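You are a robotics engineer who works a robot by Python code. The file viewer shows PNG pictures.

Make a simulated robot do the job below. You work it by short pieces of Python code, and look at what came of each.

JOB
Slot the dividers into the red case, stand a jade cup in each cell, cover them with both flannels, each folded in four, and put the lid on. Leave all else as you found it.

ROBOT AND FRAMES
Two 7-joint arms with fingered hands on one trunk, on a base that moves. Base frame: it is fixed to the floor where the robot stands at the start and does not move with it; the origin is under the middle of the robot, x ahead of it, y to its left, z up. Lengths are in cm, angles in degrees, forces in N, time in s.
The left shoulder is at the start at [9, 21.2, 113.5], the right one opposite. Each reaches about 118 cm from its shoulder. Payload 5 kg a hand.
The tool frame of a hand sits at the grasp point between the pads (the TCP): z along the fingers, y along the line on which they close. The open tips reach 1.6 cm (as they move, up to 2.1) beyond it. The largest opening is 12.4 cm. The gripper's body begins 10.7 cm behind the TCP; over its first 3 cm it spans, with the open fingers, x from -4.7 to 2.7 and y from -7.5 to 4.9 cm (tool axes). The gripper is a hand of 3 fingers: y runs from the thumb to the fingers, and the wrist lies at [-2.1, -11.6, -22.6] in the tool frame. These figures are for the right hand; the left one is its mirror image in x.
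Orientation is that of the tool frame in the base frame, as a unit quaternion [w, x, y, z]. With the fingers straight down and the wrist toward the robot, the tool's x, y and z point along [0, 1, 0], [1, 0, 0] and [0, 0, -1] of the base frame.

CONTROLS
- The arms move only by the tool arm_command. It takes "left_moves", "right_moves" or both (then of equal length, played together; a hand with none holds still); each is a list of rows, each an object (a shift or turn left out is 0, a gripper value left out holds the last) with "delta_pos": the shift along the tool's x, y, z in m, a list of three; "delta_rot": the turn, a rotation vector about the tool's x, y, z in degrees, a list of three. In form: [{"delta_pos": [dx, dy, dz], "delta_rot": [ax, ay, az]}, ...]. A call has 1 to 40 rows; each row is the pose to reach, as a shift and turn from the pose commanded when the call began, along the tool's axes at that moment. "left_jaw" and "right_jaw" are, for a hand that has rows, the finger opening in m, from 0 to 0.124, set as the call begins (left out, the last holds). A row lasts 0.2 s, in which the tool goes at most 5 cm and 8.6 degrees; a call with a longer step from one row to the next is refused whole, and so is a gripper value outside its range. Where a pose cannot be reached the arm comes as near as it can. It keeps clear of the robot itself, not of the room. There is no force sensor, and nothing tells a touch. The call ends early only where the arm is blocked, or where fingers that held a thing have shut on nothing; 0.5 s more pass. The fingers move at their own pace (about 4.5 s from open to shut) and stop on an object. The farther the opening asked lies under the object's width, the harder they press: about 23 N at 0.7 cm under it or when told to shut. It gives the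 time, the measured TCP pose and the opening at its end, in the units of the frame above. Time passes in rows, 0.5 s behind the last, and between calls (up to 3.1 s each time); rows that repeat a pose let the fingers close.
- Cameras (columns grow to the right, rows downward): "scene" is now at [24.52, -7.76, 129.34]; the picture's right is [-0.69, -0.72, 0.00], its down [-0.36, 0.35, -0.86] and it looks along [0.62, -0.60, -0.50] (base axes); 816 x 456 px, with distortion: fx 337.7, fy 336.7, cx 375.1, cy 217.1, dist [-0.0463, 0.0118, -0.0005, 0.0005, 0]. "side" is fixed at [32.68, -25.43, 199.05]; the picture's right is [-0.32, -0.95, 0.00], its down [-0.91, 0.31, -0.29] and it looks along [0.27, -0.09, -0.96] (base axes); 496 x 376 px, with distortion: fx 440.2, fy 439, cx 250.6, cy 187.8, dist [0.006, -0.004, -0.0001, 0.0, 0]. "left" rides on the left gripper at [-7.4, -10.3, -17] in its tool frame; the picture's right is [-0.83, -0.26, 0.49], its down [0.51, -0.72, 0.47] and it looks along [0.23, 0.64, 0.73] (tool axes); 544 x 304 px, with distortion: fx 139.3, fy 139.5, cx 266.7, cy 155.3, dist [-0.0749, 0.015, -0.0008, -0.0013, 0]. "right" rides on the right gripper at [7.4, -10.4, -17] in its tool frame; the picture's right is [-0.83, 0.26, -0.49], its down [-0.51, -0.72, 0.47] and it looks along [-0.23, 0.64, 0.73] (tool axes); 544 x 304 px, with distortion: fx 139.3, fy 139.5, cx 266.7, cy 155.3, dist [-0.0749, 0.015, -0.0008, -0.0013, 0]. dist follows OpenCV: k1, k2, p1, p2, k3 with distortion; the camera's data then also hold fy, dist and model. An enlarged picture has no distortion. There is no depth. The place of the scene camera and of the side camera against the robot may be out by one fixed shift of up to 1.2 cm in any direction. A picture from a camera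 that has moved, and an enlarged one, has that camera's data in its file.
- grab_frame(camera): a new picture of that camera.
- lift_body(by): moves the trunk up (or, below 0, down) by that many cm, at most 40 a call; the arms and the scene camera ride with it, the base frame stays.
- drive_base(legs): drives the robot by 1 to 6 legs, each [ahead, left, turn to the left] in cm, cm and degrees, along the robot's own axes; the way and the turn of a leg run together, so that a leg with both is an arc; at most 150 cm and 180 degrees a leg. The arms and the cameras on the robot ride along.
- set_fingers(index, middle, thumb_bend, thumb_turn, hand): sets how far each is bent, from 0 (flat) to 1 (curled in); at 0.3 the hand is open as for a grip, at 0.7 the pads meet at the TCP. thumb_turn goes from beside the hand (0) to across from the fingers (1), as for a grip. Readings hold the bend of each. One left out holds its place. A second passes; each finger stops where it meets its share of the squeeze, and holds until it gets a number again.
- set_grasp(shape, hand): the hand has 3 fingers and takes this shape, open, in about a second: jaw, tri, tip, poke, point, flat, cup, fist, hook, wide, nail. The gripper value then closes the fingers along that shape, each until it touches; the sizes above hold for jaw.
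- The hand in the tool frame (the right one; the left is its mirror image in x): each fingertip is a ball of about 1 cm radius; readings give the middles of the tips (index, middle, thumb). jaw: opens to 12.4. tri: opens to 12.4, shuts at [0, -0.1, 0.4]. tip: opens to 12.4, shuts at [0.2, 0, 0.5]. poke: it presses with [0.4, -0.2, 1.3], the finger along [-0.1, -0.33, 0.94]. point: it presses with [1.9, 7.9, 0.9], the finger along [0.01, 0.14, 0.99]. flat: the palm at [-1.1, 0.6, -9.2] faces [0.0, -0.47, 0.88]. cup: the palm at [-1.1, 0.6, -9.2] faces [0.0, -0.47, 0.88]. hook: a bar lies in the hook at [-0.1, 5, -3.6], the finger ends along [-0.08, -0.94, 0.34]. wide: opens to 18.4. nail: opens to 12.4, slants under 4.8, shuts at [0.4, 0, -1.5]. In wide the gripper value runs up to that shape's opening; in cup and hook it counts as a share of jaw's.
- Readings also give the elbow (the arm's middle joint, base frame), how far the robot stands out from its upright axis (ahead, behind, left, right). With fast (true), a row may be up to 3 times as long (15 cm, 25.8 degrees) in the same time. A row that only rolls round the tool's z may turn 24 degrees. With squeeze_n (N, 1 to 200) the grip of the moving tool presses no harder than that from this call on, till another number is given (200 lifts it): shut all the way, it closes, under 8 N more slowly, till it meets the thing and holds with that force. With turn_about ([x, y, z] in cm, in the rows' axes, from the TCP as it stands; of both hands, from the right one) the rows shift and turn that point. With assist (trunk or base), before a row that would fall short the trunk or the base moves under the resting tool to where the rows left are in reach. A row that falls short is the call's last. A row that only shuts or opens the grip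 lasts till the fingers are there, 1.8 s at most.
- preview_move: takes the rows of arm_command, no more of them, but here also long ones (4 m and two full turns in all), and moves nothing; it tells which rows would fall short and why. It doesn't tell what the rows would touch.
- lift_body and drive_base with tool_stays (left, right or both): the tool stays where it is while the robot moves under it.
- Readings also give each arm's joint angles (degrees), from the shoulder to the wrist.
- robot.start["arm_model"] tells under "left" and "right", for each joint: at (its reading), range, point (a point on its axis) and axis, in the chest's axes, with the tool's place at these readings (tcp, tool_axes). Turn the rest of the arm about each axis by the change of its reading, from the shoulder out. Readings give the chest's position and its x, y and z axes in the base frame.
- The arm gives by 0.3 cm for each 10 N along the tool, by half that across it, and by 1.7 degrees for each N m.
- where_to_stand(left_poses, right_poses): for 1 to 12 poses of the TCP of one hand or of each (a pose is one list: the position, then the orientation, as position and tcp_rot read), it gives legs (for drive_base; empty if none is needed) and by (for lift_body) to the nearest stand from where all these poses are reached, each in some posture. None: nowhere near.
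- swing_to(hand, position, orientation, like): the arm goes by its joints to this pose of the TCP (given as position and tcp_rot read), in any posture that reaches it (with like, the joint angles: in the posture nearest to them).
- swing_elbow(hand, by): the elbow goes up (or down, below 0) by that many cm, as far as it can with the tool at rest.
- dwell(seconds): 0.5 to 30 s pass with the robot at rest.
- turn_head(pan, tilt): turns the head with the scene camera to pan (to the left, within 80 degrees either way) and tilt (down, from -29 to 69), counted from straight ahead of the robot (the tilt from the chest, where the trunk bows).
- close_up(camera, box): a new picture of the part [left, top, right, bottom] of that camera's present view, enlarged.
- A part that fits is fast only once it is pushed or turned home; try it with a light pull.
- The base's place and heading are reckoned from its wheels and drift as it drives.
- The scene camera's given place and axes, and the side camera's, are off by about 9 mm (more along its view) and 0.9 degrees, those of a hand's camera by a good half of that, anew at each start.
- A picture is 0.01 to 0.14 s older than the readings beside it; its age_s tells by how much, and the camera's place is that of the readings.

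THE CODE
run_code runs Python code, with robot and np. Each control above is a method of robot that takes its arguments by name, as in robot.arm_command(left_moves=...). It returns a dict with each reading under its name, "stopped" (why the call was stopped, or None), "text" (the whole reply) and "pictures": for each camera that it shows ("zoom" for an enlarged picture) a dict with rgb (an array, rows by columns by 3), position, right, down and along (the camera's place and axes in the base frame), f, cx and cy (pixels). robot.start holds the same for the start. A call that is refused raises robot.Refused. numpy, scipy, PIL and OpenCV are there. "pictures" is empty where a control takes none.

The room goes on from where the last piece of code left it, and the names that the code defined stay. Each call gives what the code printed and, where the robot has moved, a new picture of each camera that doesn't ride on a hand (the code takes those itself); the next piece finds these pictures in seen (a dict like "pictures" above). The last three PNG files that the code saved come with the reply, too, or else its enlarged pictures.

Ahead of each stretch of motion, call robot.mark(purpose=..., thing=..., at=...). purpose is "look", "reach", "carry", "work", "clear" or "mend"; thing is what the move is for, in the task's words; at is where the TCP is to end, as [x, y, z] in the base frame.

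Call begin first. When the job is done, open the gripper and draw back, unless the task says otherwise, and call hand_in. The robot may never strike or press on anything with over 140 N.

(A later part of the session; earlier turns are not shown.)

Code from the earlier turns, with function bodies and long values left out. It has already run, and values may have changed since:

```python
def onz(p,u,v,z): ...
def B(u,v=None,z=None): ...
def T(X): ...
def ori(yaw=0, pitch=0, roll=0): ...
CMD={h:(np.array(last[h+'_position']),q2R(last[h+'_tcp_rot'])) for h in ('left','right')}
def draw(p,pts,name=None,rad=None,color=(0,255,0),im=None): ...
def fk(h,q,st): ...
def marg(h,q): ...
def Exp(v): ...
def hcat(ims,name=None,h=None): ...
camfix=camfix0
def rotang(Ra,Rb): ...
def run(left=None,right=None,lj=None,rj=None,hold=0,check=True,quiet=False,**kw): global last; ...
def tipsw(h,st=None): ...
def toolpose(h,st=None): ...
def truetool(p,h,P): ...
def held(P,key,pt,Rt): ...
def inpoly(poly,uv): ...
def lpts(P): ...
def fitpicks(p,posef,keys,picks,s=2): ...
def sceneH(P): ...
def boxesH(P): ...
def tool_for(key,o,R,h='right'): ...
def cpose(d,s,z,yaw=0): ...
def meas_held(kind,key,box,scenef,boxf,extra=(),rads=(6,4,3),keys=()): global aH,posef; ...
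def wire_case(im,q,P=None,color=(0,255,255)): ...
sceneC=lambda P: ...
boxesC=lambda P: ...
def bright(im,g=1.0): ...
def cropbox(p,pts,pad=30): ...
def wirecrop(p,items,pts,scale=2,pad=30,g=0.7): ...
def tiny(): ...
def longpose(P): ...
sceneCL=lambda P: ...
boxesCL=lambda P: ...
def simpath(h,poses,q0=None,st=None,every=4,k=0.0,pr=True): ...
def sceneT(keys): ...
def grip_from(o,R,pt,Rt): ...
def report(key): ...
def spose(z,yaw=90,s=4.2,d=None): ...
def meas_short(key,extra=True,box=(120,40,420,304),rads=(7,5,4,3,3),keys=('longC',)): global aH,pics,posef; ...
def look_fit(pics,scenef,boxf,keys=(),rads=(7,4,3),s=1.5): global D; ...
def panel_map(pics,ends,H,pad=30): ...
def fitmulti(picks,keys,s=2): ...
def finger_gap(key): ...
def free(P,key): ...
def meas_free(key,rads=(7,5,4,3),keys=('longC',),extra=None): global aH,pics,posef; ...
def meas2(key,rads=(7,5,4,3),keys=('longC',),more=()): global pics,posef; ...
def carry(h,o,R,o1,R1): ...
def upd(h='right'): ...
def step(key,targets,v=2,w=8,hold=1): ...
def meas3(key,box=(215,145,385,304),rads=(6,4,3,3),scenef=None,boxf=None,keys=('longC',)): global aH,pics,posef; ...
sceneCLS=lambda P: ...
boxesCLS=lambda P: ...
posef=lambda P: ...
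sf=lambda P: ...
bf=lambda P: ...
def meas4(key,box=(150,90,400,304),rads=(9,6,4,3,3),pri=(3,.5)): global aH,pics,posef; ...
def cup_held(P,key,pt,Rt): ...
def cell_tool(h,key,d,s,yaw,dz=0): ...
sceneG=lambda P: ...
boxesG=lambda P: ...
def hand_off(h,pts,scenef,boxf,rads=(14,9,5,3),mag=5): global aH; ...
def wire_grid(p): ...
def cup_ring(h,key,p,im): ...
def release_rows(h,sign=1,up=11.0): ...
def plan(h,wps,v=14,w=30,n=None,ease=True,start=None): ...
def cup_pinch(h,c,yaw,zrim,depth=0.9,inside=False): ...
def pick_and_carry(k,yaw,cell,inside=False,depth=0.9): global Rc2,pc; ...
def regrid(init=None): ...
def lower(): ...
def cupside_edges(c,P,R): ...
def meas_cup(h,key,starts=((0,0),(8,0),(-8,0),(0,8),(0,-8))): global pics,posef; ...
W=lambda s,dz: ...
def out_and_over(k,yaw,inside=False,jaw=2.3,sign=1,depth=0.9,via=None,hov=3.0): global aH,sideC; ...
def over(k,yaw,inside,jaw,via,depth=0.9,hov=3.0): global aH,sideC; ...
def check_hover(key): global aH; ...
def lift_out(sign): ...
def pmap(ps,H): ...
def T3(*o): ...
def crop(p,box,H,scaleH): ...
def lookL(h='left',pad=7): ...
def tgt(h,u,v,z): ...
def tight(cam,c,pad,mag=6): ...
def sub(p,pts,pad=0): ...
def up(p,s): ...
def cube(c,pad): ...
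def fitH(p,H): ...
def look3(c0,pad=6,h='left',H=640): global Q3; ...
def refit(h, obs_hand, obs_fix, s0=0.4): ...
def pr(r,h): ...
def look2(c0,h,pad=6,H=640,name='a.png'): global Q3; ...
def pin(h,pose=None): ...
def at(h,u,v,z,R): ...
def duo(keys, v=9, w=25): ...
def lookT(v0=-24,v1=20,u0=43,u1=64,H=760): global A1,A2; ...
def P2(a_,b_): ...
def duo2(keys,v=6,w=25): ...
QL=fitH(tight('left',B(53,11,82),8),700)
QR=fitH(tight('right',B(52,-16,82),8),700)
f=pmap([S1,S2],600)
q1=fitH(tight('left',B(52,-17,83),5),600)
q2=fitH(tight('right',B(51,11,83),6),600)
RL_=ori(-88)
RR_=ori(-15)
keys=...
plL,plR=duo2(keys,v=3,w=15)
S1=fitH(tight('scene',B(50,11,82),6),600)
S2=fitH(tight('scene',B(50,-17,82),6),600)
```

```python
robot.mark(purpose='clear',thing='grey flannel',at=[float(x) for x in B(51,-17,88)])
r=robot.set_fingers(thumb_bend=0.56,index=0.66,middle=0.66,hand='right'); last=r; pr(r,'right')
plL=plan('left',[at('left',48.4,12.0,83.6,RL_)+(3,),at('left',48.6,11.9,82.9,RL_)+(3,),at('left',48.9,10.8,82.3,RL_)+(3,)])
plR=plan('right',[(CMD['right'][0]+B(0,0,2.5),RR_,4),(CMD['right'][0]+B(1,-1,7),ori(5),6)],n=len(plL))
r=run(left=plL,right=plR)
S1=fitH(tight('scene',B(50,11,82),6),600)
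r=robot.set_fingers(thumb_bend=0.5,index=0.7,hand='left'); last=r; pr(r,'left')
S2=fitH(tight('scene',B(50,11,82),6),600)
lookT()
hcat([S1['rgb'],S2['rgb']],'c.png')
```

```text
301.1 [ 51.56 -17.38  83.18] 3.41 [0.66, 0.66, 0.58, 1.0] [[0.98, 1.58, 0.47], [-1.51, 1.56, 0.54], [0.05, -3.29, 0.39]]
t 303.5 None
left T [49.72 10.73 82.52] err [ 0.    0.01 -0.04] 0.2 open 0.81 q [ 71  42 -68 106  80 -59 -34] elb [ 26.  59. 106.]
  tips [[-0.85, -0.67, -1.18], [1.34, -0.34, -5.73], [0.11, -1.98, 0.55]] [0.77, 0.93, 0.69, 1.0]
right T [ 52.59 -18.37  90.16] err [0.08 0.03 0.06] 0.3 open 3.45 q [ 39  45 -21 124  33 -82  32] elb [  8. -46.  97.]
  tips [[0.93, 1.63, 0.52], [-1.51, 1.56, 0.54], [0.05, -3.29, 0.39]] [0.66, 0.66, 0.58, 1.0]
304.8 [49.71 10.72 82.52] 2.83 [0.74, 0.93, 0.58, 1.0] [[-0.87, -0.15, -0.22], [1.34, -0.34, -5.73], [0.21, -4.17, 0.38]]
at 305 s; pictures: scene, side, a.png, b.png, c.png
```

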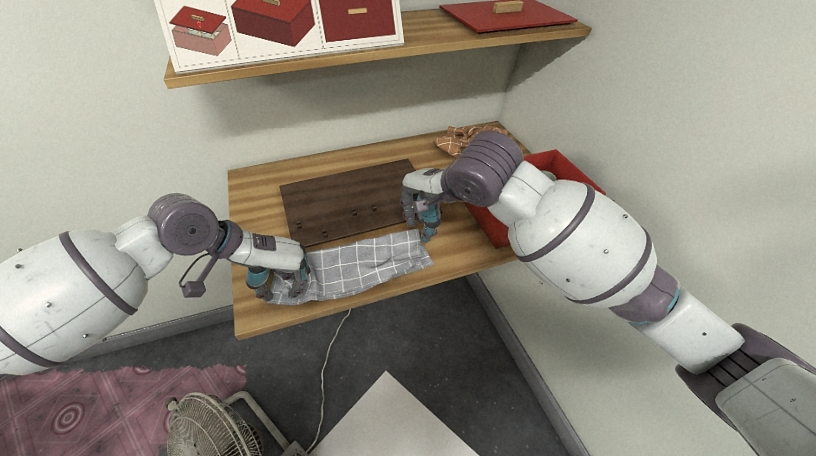

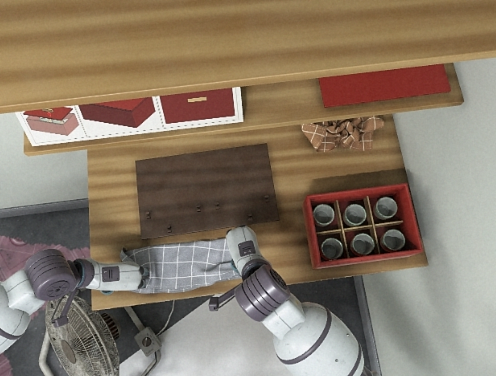

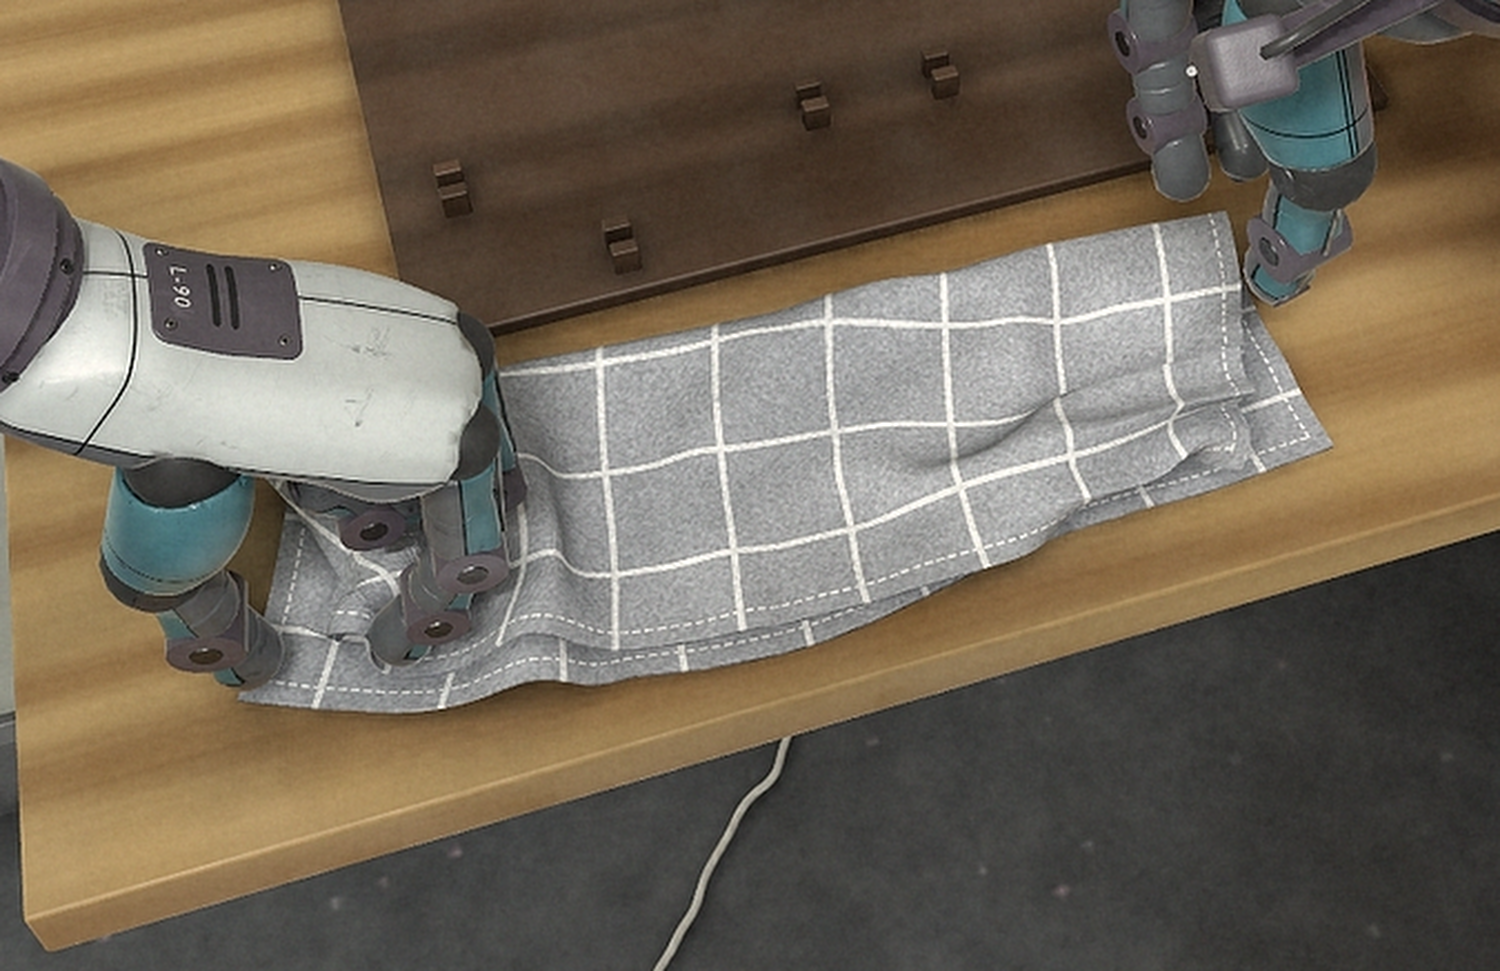

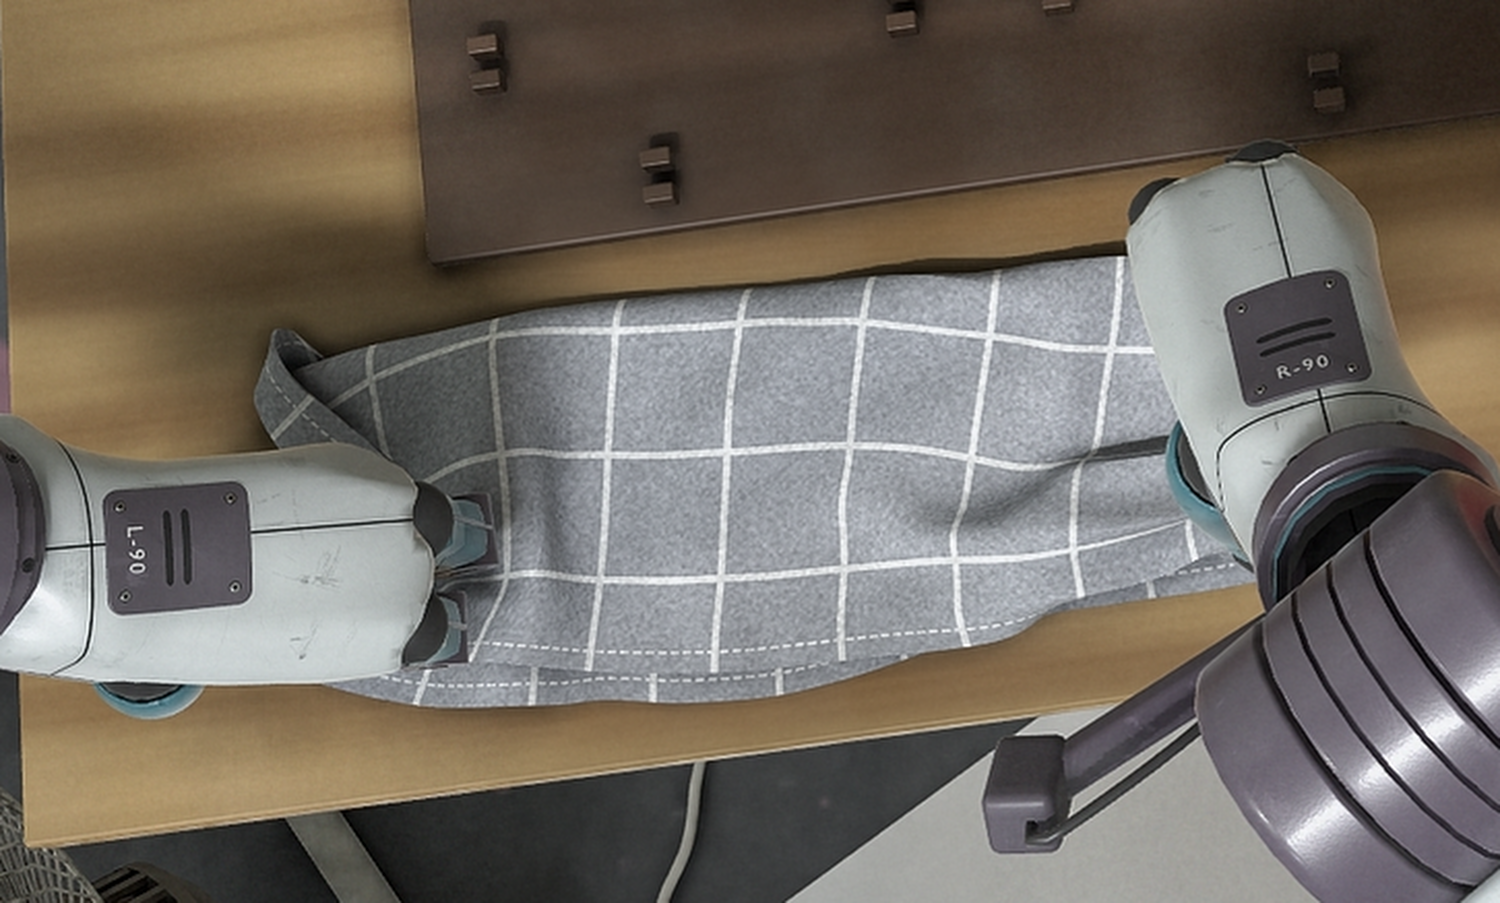

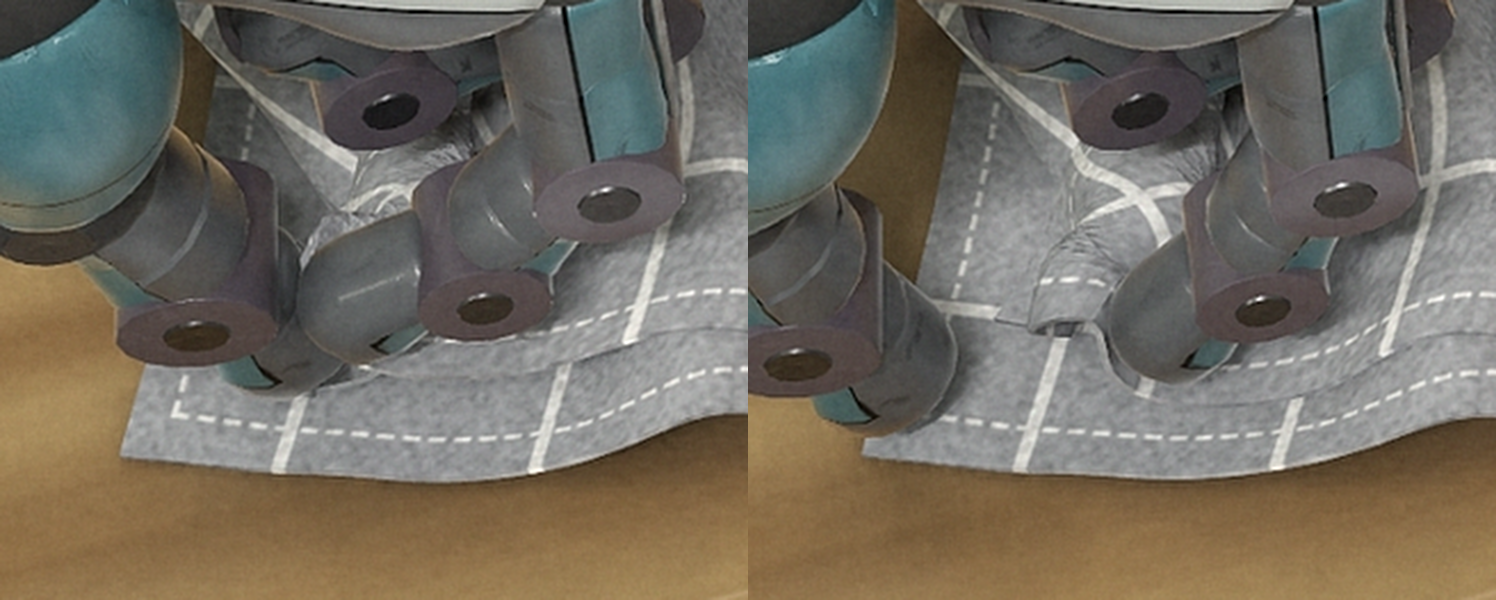

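```python
r=run(left=plan('left',[(CMD['left'][0]+B(0,0,2),RL_,4),(CMD['left'][0]+B(1,-3,6.5),RL_,7)]))
lookT()
S1=fitH(tight('scene',B(53,12,81),7),700);S2=fitH(tight('left',B(53,12,81),7),700)
hcat([S1['rgb'],S2['rgb']],'c.png')
```

```text
t 307.6 None
left T [50.74  7.74 89.01] err [ 0.03  0.02 -0.05] 0.2 open 3.8 q [ 76  39 -67 108  81 -64 -28] elb [ 29.  57. 108.]
  tips [[-0.8, 0.99, 0.51], [1.34, -0.34, -5.73], [0.21, -4.17, 0.38]] [0.69, 0.93, 0.53, 1.0]
at 308 s; pictures: scene, side, a.png, b.png, c.png
```

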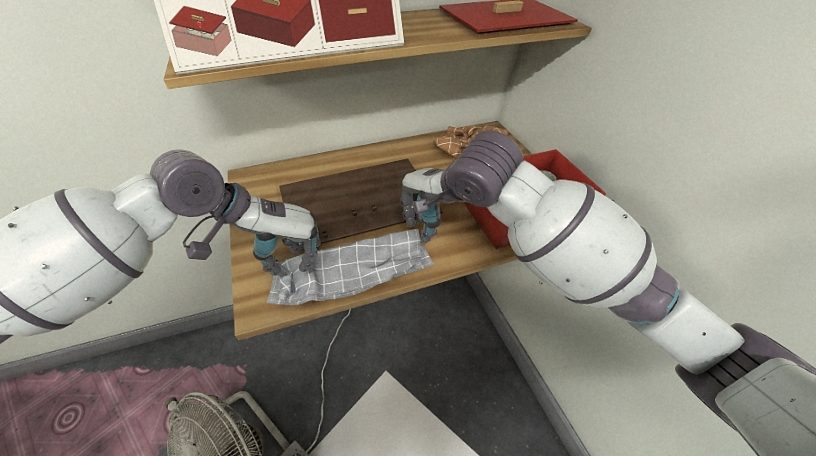

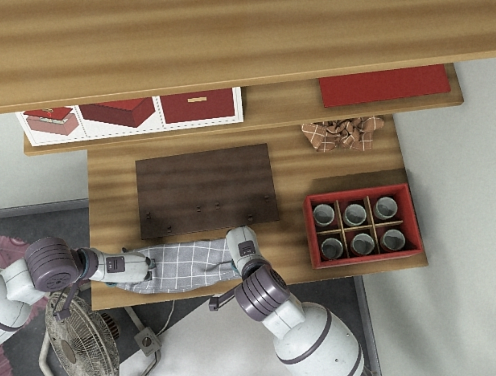

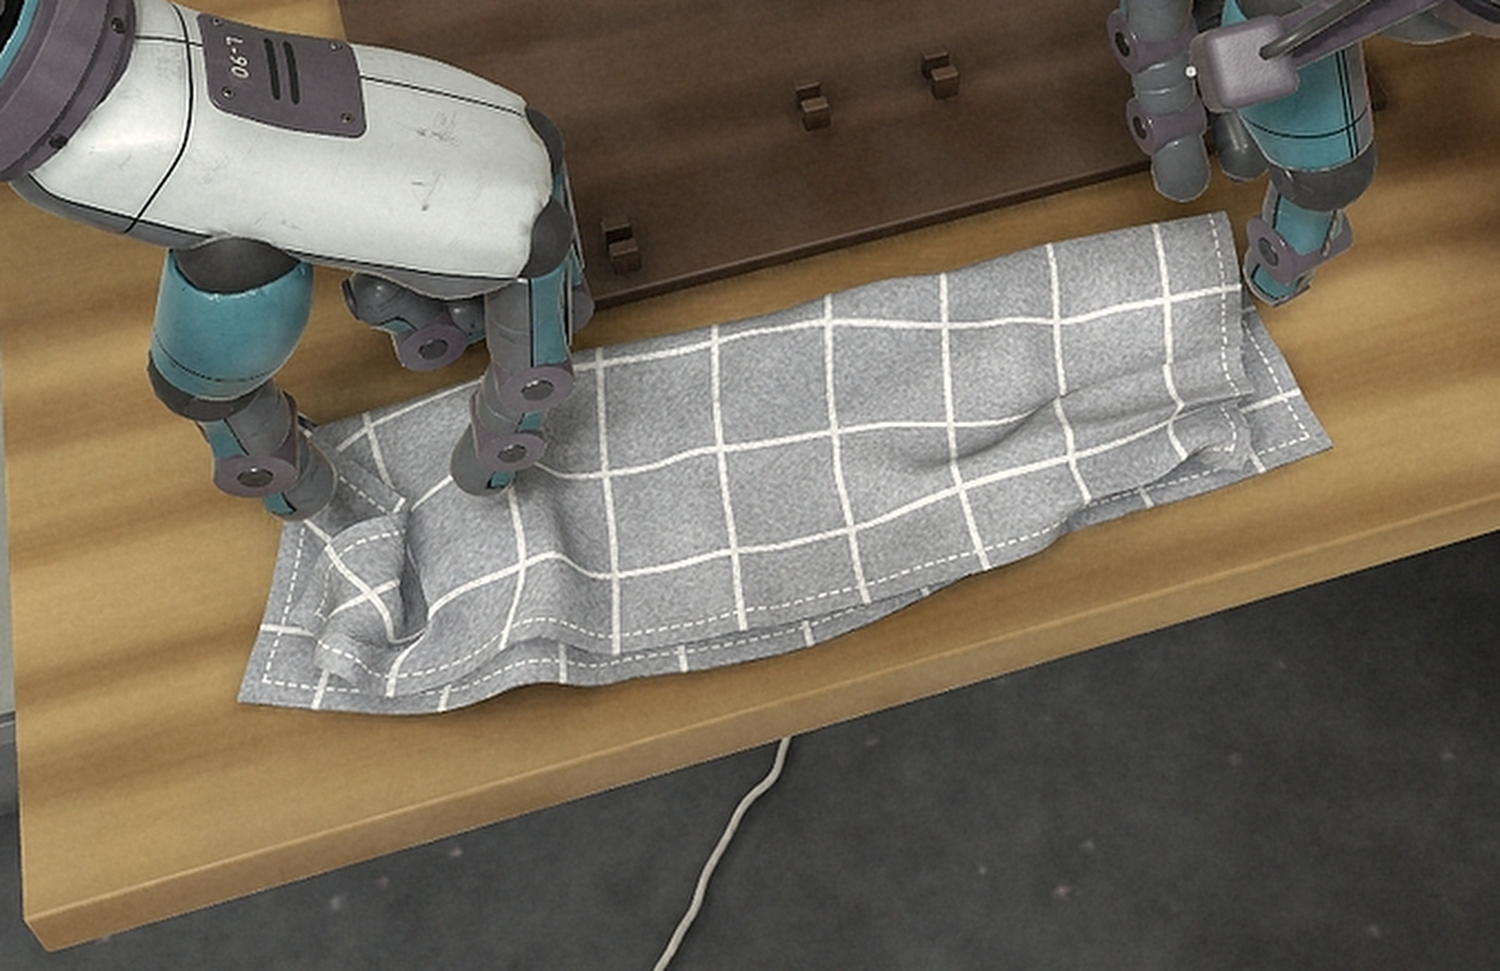

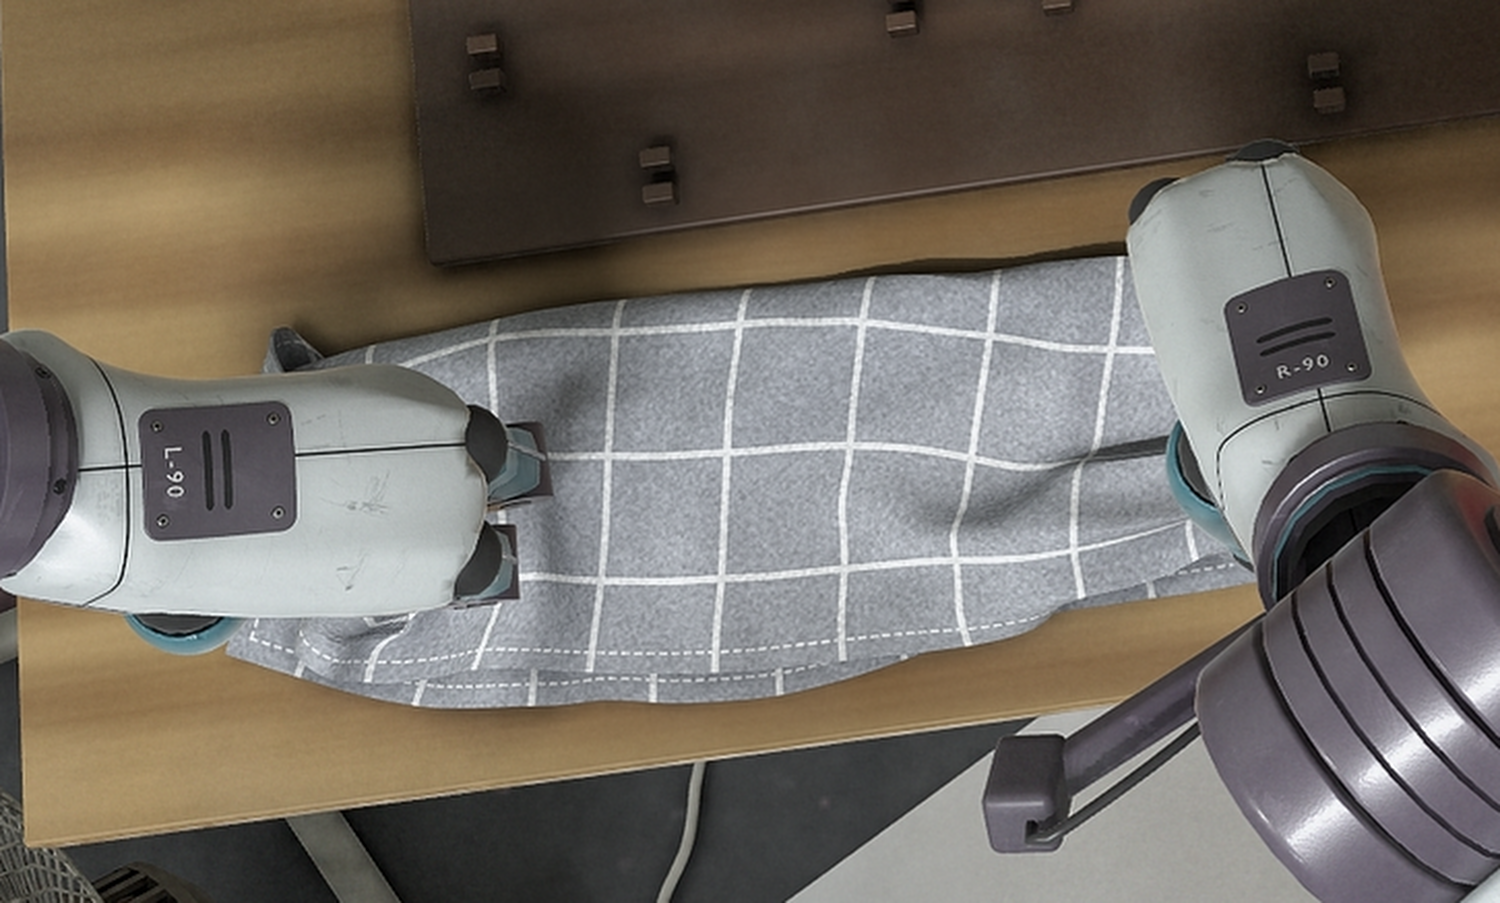

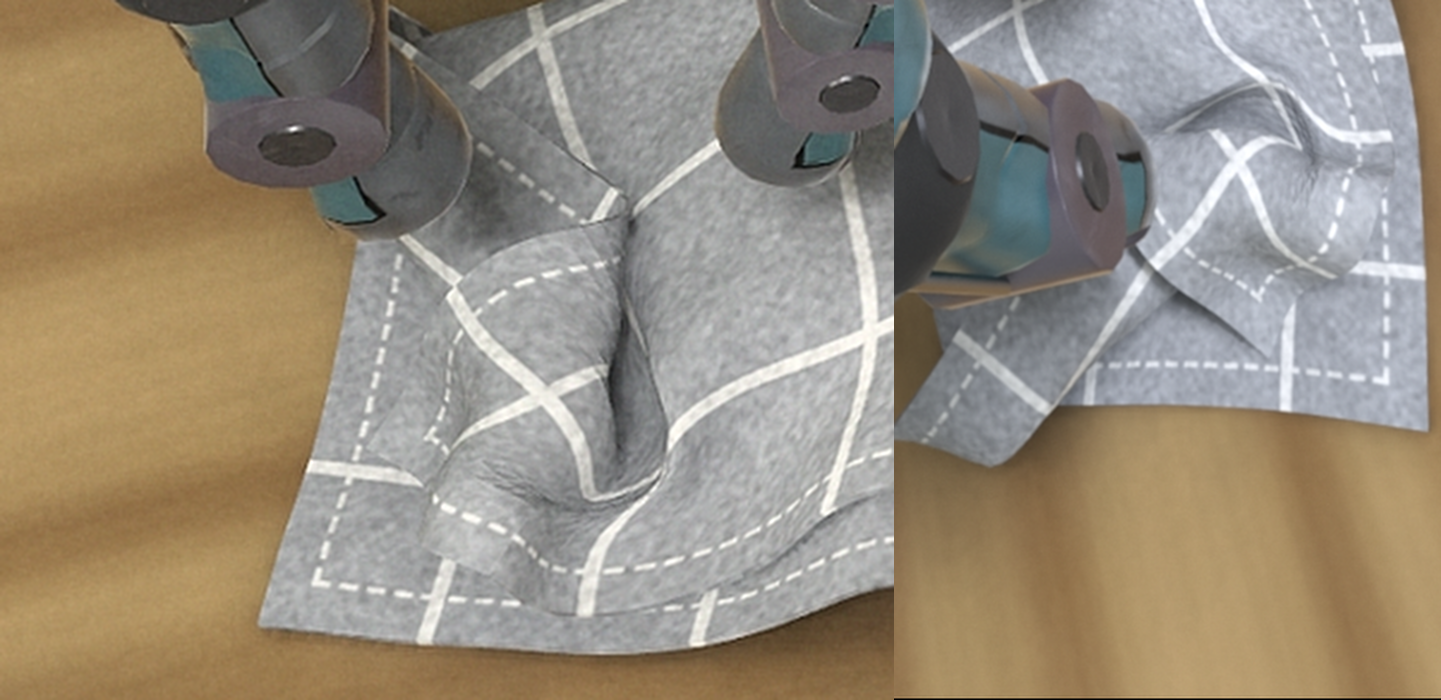

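```python
def sim2(h,poses,q0=None,st=None,start=None):
    pl=plan(h,poses,start=start); o=simpath(h,pl,q0=q0,st=st,pr=False); q,P=o[-1]
    pp,RR,_=fk(h,q,st or last)
    print(h,T(poses[-1][0]).round(0),'q',q.round(0).astype(int),'minm',round(min(marg(h,q_) for q_,_ in o)),'e',round(np.linalg.norm(pp-poses[-1][0]),1),round(rotang(RR,poses[-1][1])),'elb',T(P[3]).round(0),'fa',T(P[4]).round(0),'wr',T(P[5]).round(0)); return q,pl[-1]
print('right, +90 then -90')
q,s=sim2('right',[(B(53,-2,82.5),ori(90))])
for yaw,pit in [(-90,0),(-80,15),(-70,0),(-80,25),(90,-25),(80,-20)]:
    print(yaw,pit)
    q1,s1_=sim2('right',[(B(53,-5,104),ori(70)),(B(56,-30,112),ori(0 if yaw<0 else 70)),(B(56,-59,106),ori(yaw,pit))],q,start=s)
    sim2('right',[(B(56,-43,89),ori(yaw,pit))],q1,start=s1_)
print('left')
q,s=sim2('left',[(B(53,-2,82.5),ori(-90))])
for yaw,pit in [(-90,0),(-90,25),(-90,40)]:
    q1,s1_=sim2('left',[(B(53,-5,104),ori(-90)),(B(56,-30,112),ori(-90,pit)),(B(56,-59,106),ori(yaw,pit))],q,start=s)
    sim2('left',[(B(56,-43,89),ori(yaw,pit))],q1,start=s1_)
```

```text
right, +90 then -90
right [53. -2. 82.] q [ 57  36 -42 100  78 -78 -51] minm 20 e 0.0 0 elb [ 20. -39.  98.] fa [ 32. -32.  99.] wr [ 55. -14. 105.]
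-90 0
right [ 56. -59. 106.] q [  63   61  -23   93   28 -115   87] minm 0 e 0.2 1 elb [ 13. -54. 113.] fa [ 27. -54. 117.] wr [ 54. -47. 129.]
right [ 56. -43.  89.] q [  56   52  -34  101   25 -115  107] minm 0 e 0.0 0 elb [ 14. -49. 105.] fa [ 28. -45. 106.] wr [ 54. -31. 112.]
-80 15
right [ 56. -59. 106.] q [  56   62  -23  102   15 -110   81] minm 5 e 0.0 0 elb [ 10. -54. 112.] fa [ 24. -53. 115.] wr [ 51. -43. 125.]
right [ 56. -43.  89.] q [  50   49  -33  105    3 -114   95] minm 1 e 0.0 0 elb [ 12. -48. 102.] fa [ 26. -42. 102.] wr [ 51. -27. 108.]
-70 0
right [ 56. -59. 106.] q [  56   65  -18   98   33 -103   73] minm 12 e 0.0 0 elb [  9. -56. 114.] fa [ 23. -56. 118.] wr [ 50. -49. 129.]
right [ 56. -43.  89.] q [  48   54  -27  106   22 -104   89] minm 11 e 0.0 0 elb [ 10. -50. 104.] fa [ 24. -47. 105.] wr [ 50. -33. 112.]
-80 25
right [ 56. -59. 106.] q [  54   62  -25  104    4 -110   82] minm 5 e 0.0 0 elb [ 10. -54. 111.] fa [ 24. -51. 113.] wr [ 50. -40. 122.]
right [ 56. -43.  89.] q [  49   47  -36  105  -10 -115   94] minm 0 e 0.2 1 elb [ 13. -46. 100.] fa [ 26. -40. 100.] wr [ 50. -24. 105.]
90 -25
right [ 56. -59. 106.] q [  78   62  -33   71   79 -109  -89] minm 5 e 0.0 0 elb [ 16. -54. 118.] fa [ 30. -58. 122.] wr [ 58. -60. 131.]
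right [ 56. -43.  89.] q [ 62  57 -36  86  76 -94 -74] minm 6 e 0.0 0 elb [ 15. -52. 110.] fa [ 29. -51. 110.] wr [ 58. -44. 114.]
80 -20
right [ 56. -59. 106.] q [  77   62  -30   69   81 -107  -81] minm 7 e 0.0 0 elb [ 16. -54. 118.] fa [ 29. -59. 121.] wr [ 58. -62. 131.]
right [ 56. -43.  89.] q [ 60  57 -32  85  79 -91 -67] minm 8 e 0.0 0 elb [ 14. -52. 110.] fa [ 28. -52. 110.] wr [ 58. -46. 114.]
left
left [53. -2. 82.] q [ 76  27 -71  96  76 -61 -31] minm 37 e 0.0 0 elb [ 33.  48. 104.] fa [ 42.  36. 103.] wr [ 55.  10. 105.]
left [ 56. -59. 106.] q [136 -23 -67   2 115 -80 -97] minm 0 e 55.2 44 elb [ 34.   7. 148.] fa [ 48.   4. 153.] wr [ 72.  -9. 164.]
left [ 56. -43.  89.] q [ 127  -23  -76    2  111 -100 -153] minm 0 e 50.3 94 elb [ 37.   7. 141.] fa [ 50.   4. 144.] wr [ 76.  -9. 152.]
left [ 56. -59. 106.] q [ 99 -23 -77  37 105 -38 -42] minm 0 e 11.4 6 elb [ 37.   7. 120.] fa [ 47.  -4. 119.] wr [ 62. -30. 120.]
left [ 56. -43.  89.] q [ 89 -11 -87  54 110 -30 -50] minm 0 e 0.0 0 elb [ 38.  16. 112.] fa [ 47.   5. 108.] wr [ 58. -23. 105.]
left [ 56. -59. 106.] q [ 91 -23 -67  33 115 -33 -66] minm 0 e 14.3 8 elb [ 36.   7. 116.] fa [ 47.  -2. 114.] wr [ 65. -26. 113.]
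left [ 56. -43.  89.] q [ 78  -9 -75  54 122 -29 -75] minm 0 e 0.0 0 elb [ 35.  18. 104.] fa [ 44.   7. 101.] wr [ 58. -20.  99.]
at 308 s; pictures: none, as the robot has not moved
```

```python
for n,o in dict(t5=[(741,629),(714,671)],t5r1=[(735,551),(720,578)],t5r2=[(721,448),(728,452)],f5=[(715,326),(749,290)],b5=[(811,645),(779,695)],BL=[(238,701),(226,655)]).items(): print(n,*P2(*o))
robot.mark(purpose='reach',thing='grey flannel',at=[float(x) for x in B(52.2,-1.7,82.3)])
Rr=ori(90)
plR=plan('right',[(B(53,-11,88.5),ori(50)),(tgt('right',52.2,-1.7,84.3),Rr)],v=9,w=32)
plL=plan('left',[(B(52,21,92),ori(-70))],v=12)
r=run(left=plL,right=plR,rj=6)
tw=tipsw('right');print(T(tw))
Q3=[fitH(tight(cm,B(52,-2,82),8),640) for cm in ('scene','right')]
hcat([draw(camfix(Q3[0]),tw,rad=0.95),Q3[1]['rgb']],'a.png')
```

```text
t5 [46.7  -0.04 80.9 ] 0.04
t5r1 [49.56 -0.52 80.92] 0.01
t5r2 [53.55 -1.09 81.03] 0.02
f5 [58.76 -2.18 80.91] 0.04
b5 [45.69 -2.01 80.53] 0.0
BL [49.23 15.47 80.57] 0.03
t 311.1 None
left T [52.   20.95 91.96] err [ 0.   -0.05 -0.04] 0.3 open 3.8 q [ 74  55 -62 114  80 -59 -18] elb [ 22.  67. 112.]
  tips [[-0.8, 0.99, 0.51], [1.34, -0.34, -5.73], [0.21, -4.17, 0.38]] [0.69, 0.93, 0.53, 1.0]
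right T [52.77 -1.9  84.82] err [0.05 0.01 0.02] 0.2 open 5.86 q [ 57  36 -41 102  78 -80 -49] elb [ 20. -39.  98.]
  tips [[0.88, 3.98, 0.52], [-1.51, 3.94, 0.56], [-0.01, -4.12, 0.47]] [0.51, 0.51, 0.51, 1.0]
[[51.37  2.29 83.8 ]
 [53.76  2.24 83.77]
 [52.25 -5.81 83.85]]
at 311 s; pictures: scene, side, a.png
```

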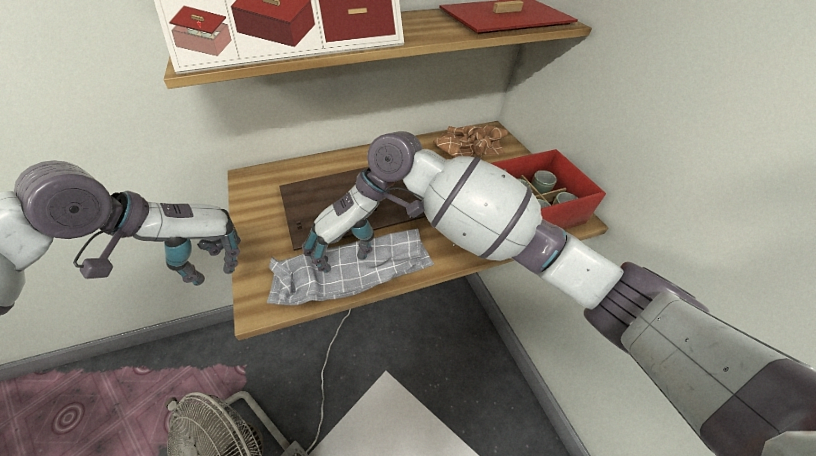

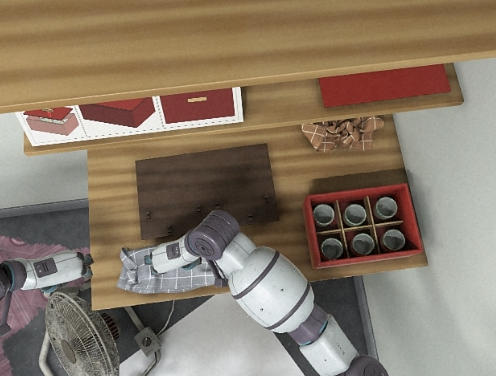

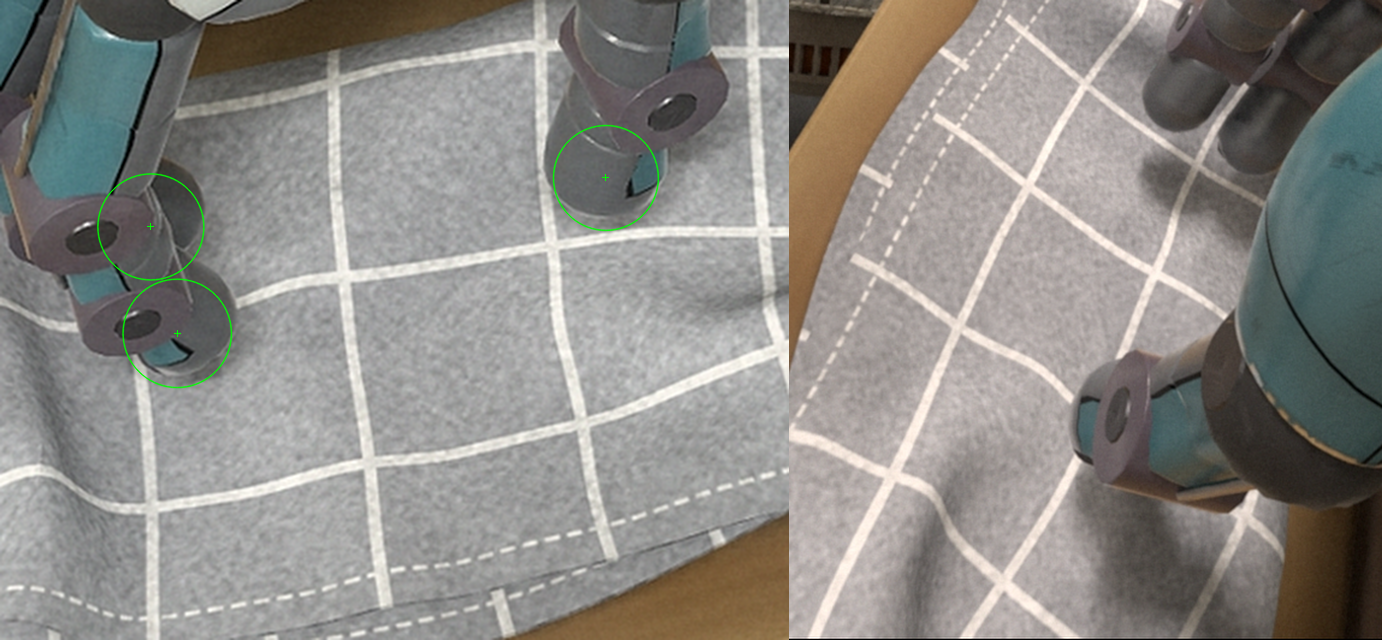

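```python
Rr=ori(85); p0=tgt('right',52.1,-1.6,0); p0[2]=82.3
r=run(right=plan('right',[(p0+[0,0,0.8],Rr,4),(p0,Rr,2)],w=15))
```

```text
t 312.7 None
right T [52.69 -1.81 82.52] err [0.06 0.   0.22] 0.2 open 5.88 q [ 55  36 -40 102  75 -77 -46] elb [ 19. -39.  97.]
  tips [[0.88, 3.98, 0.52], [-1.51, 3.94, 0.56], [-0.01, -4.12, 0.47]] [0.51, 0.51, 0.51, 1.0]
at 313 s; pictures: scene, side
```

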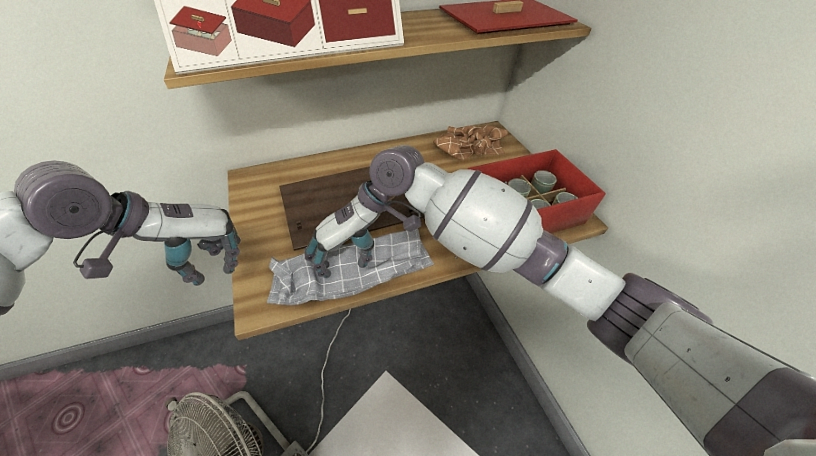

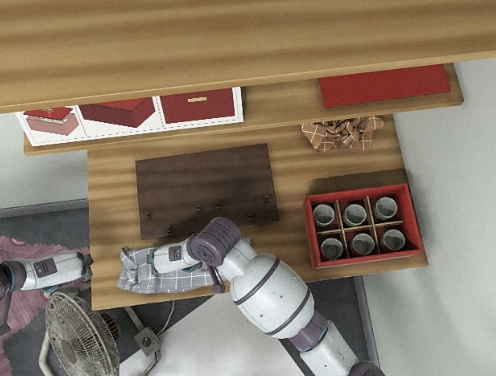

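```python
r=run(right=[(p0+[0,0,-0.17],Rr)])
r=robot.set_fingers(index=0.66,middle=0.66,thumb_bend=0.66,hand='right'); last=r; pr(r,'right')
look2(B(52,-2,82),'right',8)
```

```text
t 313.4 None
right T [52.67 -1.78 82.48] err [0.05 0.03 0.35] 0.3 open 6.02 q [ 54  36 -40 102  75 -77 -46] elb [ 18. -39.  97.]
  tips [[0.81, 3.91, 0.46], [-1.62, 3.87, 0.33], [0.01, -4.14, 0.35]] [0.51, 0.51, 0.5, 1.0]
314.6 [52.7  -1.71 82.56] 2.02 [0.65, 0.65, 0.66, 1.0] [[0.91, 1.69, 0.63], [-1.57, 1.66, 0.48], [0.35, -1.84, 0.39]]
at 315 s; pictures: scene, side, a.png
```

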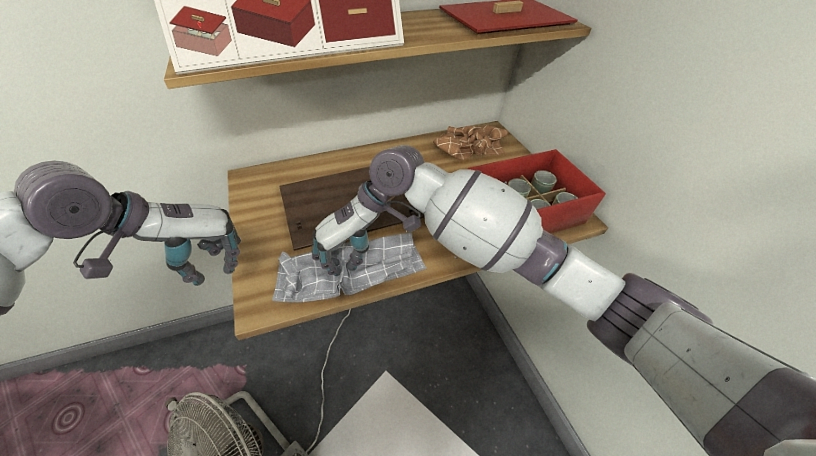

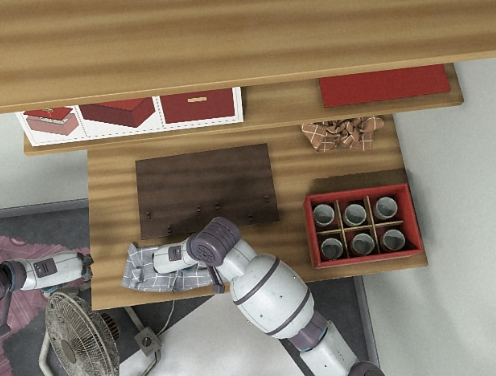

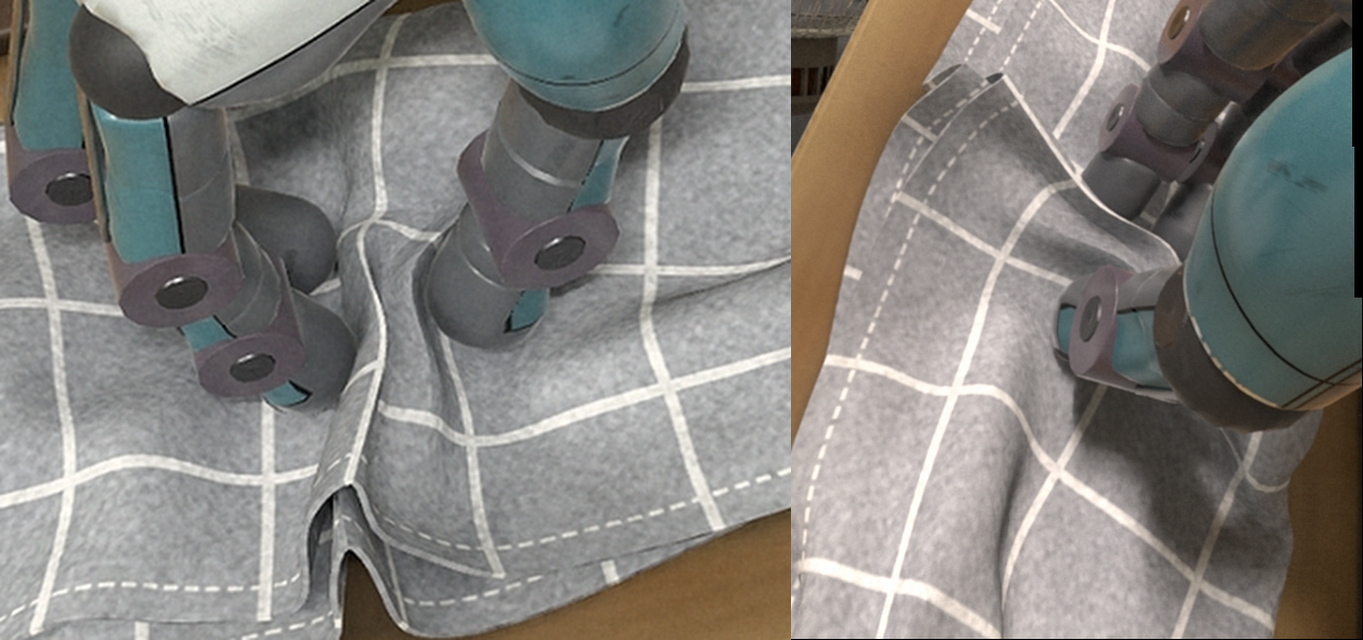

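```python
r=robot.set_fingers(index=0.76,middle=0.76,thumb_bend=0.73,hand='right'); last=r; pr(r,'right')
robot.mark(purpose='work',thing='grey flannel',at=[float(x) for x in B(52,-2,102)])
r=run(right=plan('right',[(p0+[0,0,5],Rr,4)]))
look2(B(52,-2,84),'right',11)
```

```text
316.1 [52.74 -1.73 82.55] 0.79 [0.71, 0.74, 0.7, 1.0] [[0.93, 0.78, 0.34], [-1.43, 0.08, -0.4], [0.48, -1.39, 0.42]]
t 318.4 None
right T [52.66 -1.84 87.34] err [ 0.04 -0.03  0.04] 0.1 open 0.7 q [ 57  37 -39 105  76 -80 -42] elb [ 20. -40.  99.]
  tips [[0.78, 0.53, 0.11], [-1.33, 0.08, -0.59], [0.61, -1.58, 0.46]] [0.72, 0.74, 0.69, 0.99]
at 318 s; pictures: scene, side, a.png
```

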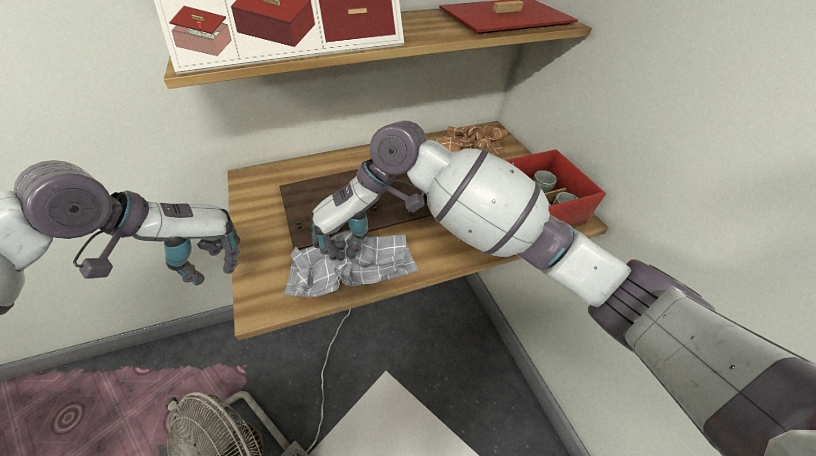

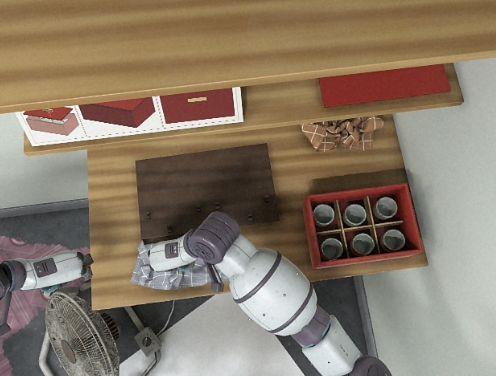

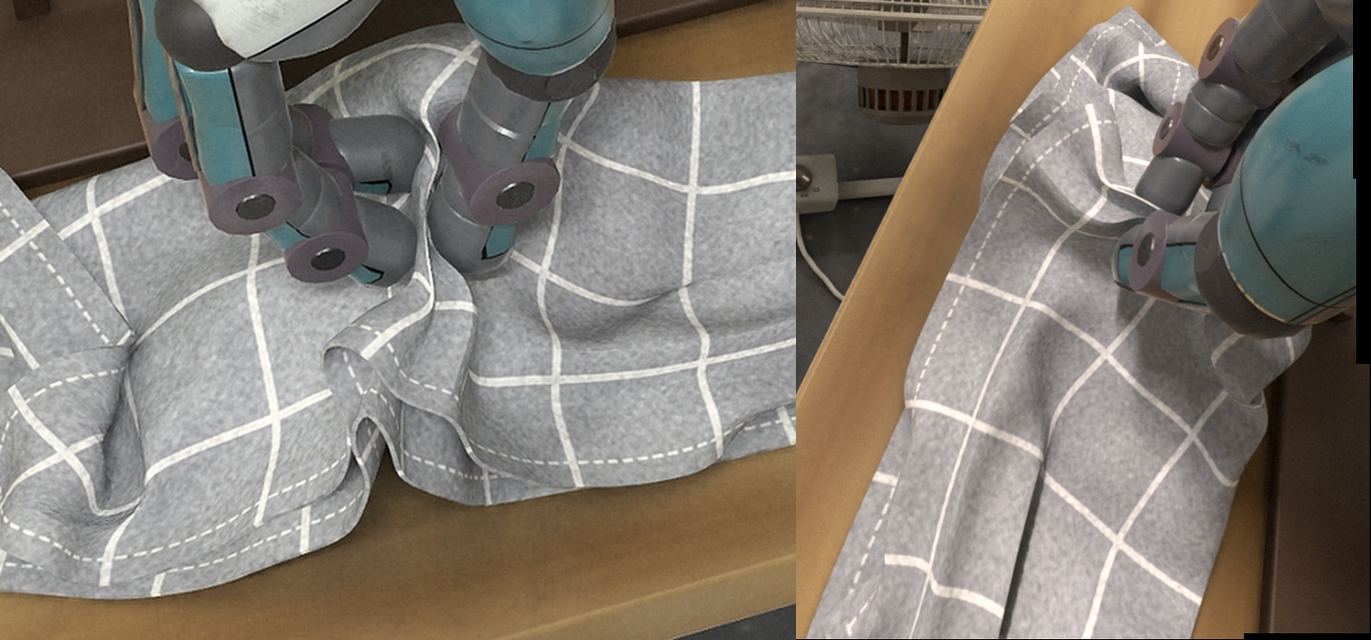

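```python
r=run(right=plan('right',[(p0+[0,0,19.5],ori(80),7)]))
c0=B(52,-2,91)
Q3=[fitH(tight(cm,c0,12),700) for cm in ('scene','left','right')]
hcat([Q3[0]['rgb']],'a.png',900);hcat([p['rgb'] for p in Q3[1:]],'b.png')
```

```text
t 321.4 None
right T [ 52.65  -1.8  101.9 ] err [0.02 0.   0.1 ] 0.2 open 0.7 q [ 66  37 -35 111  80 -88 -27] elb [ 24. -40. 103.]
  tips [[0.78, 0.53, 0.11], [-1.33, 0.08, -0.59], [0.61, -1.58, 0.46]] [0.72, 0.74, 0.69, 0.99]
at 323 s; pictures: scene, side, a.png, b.png
```

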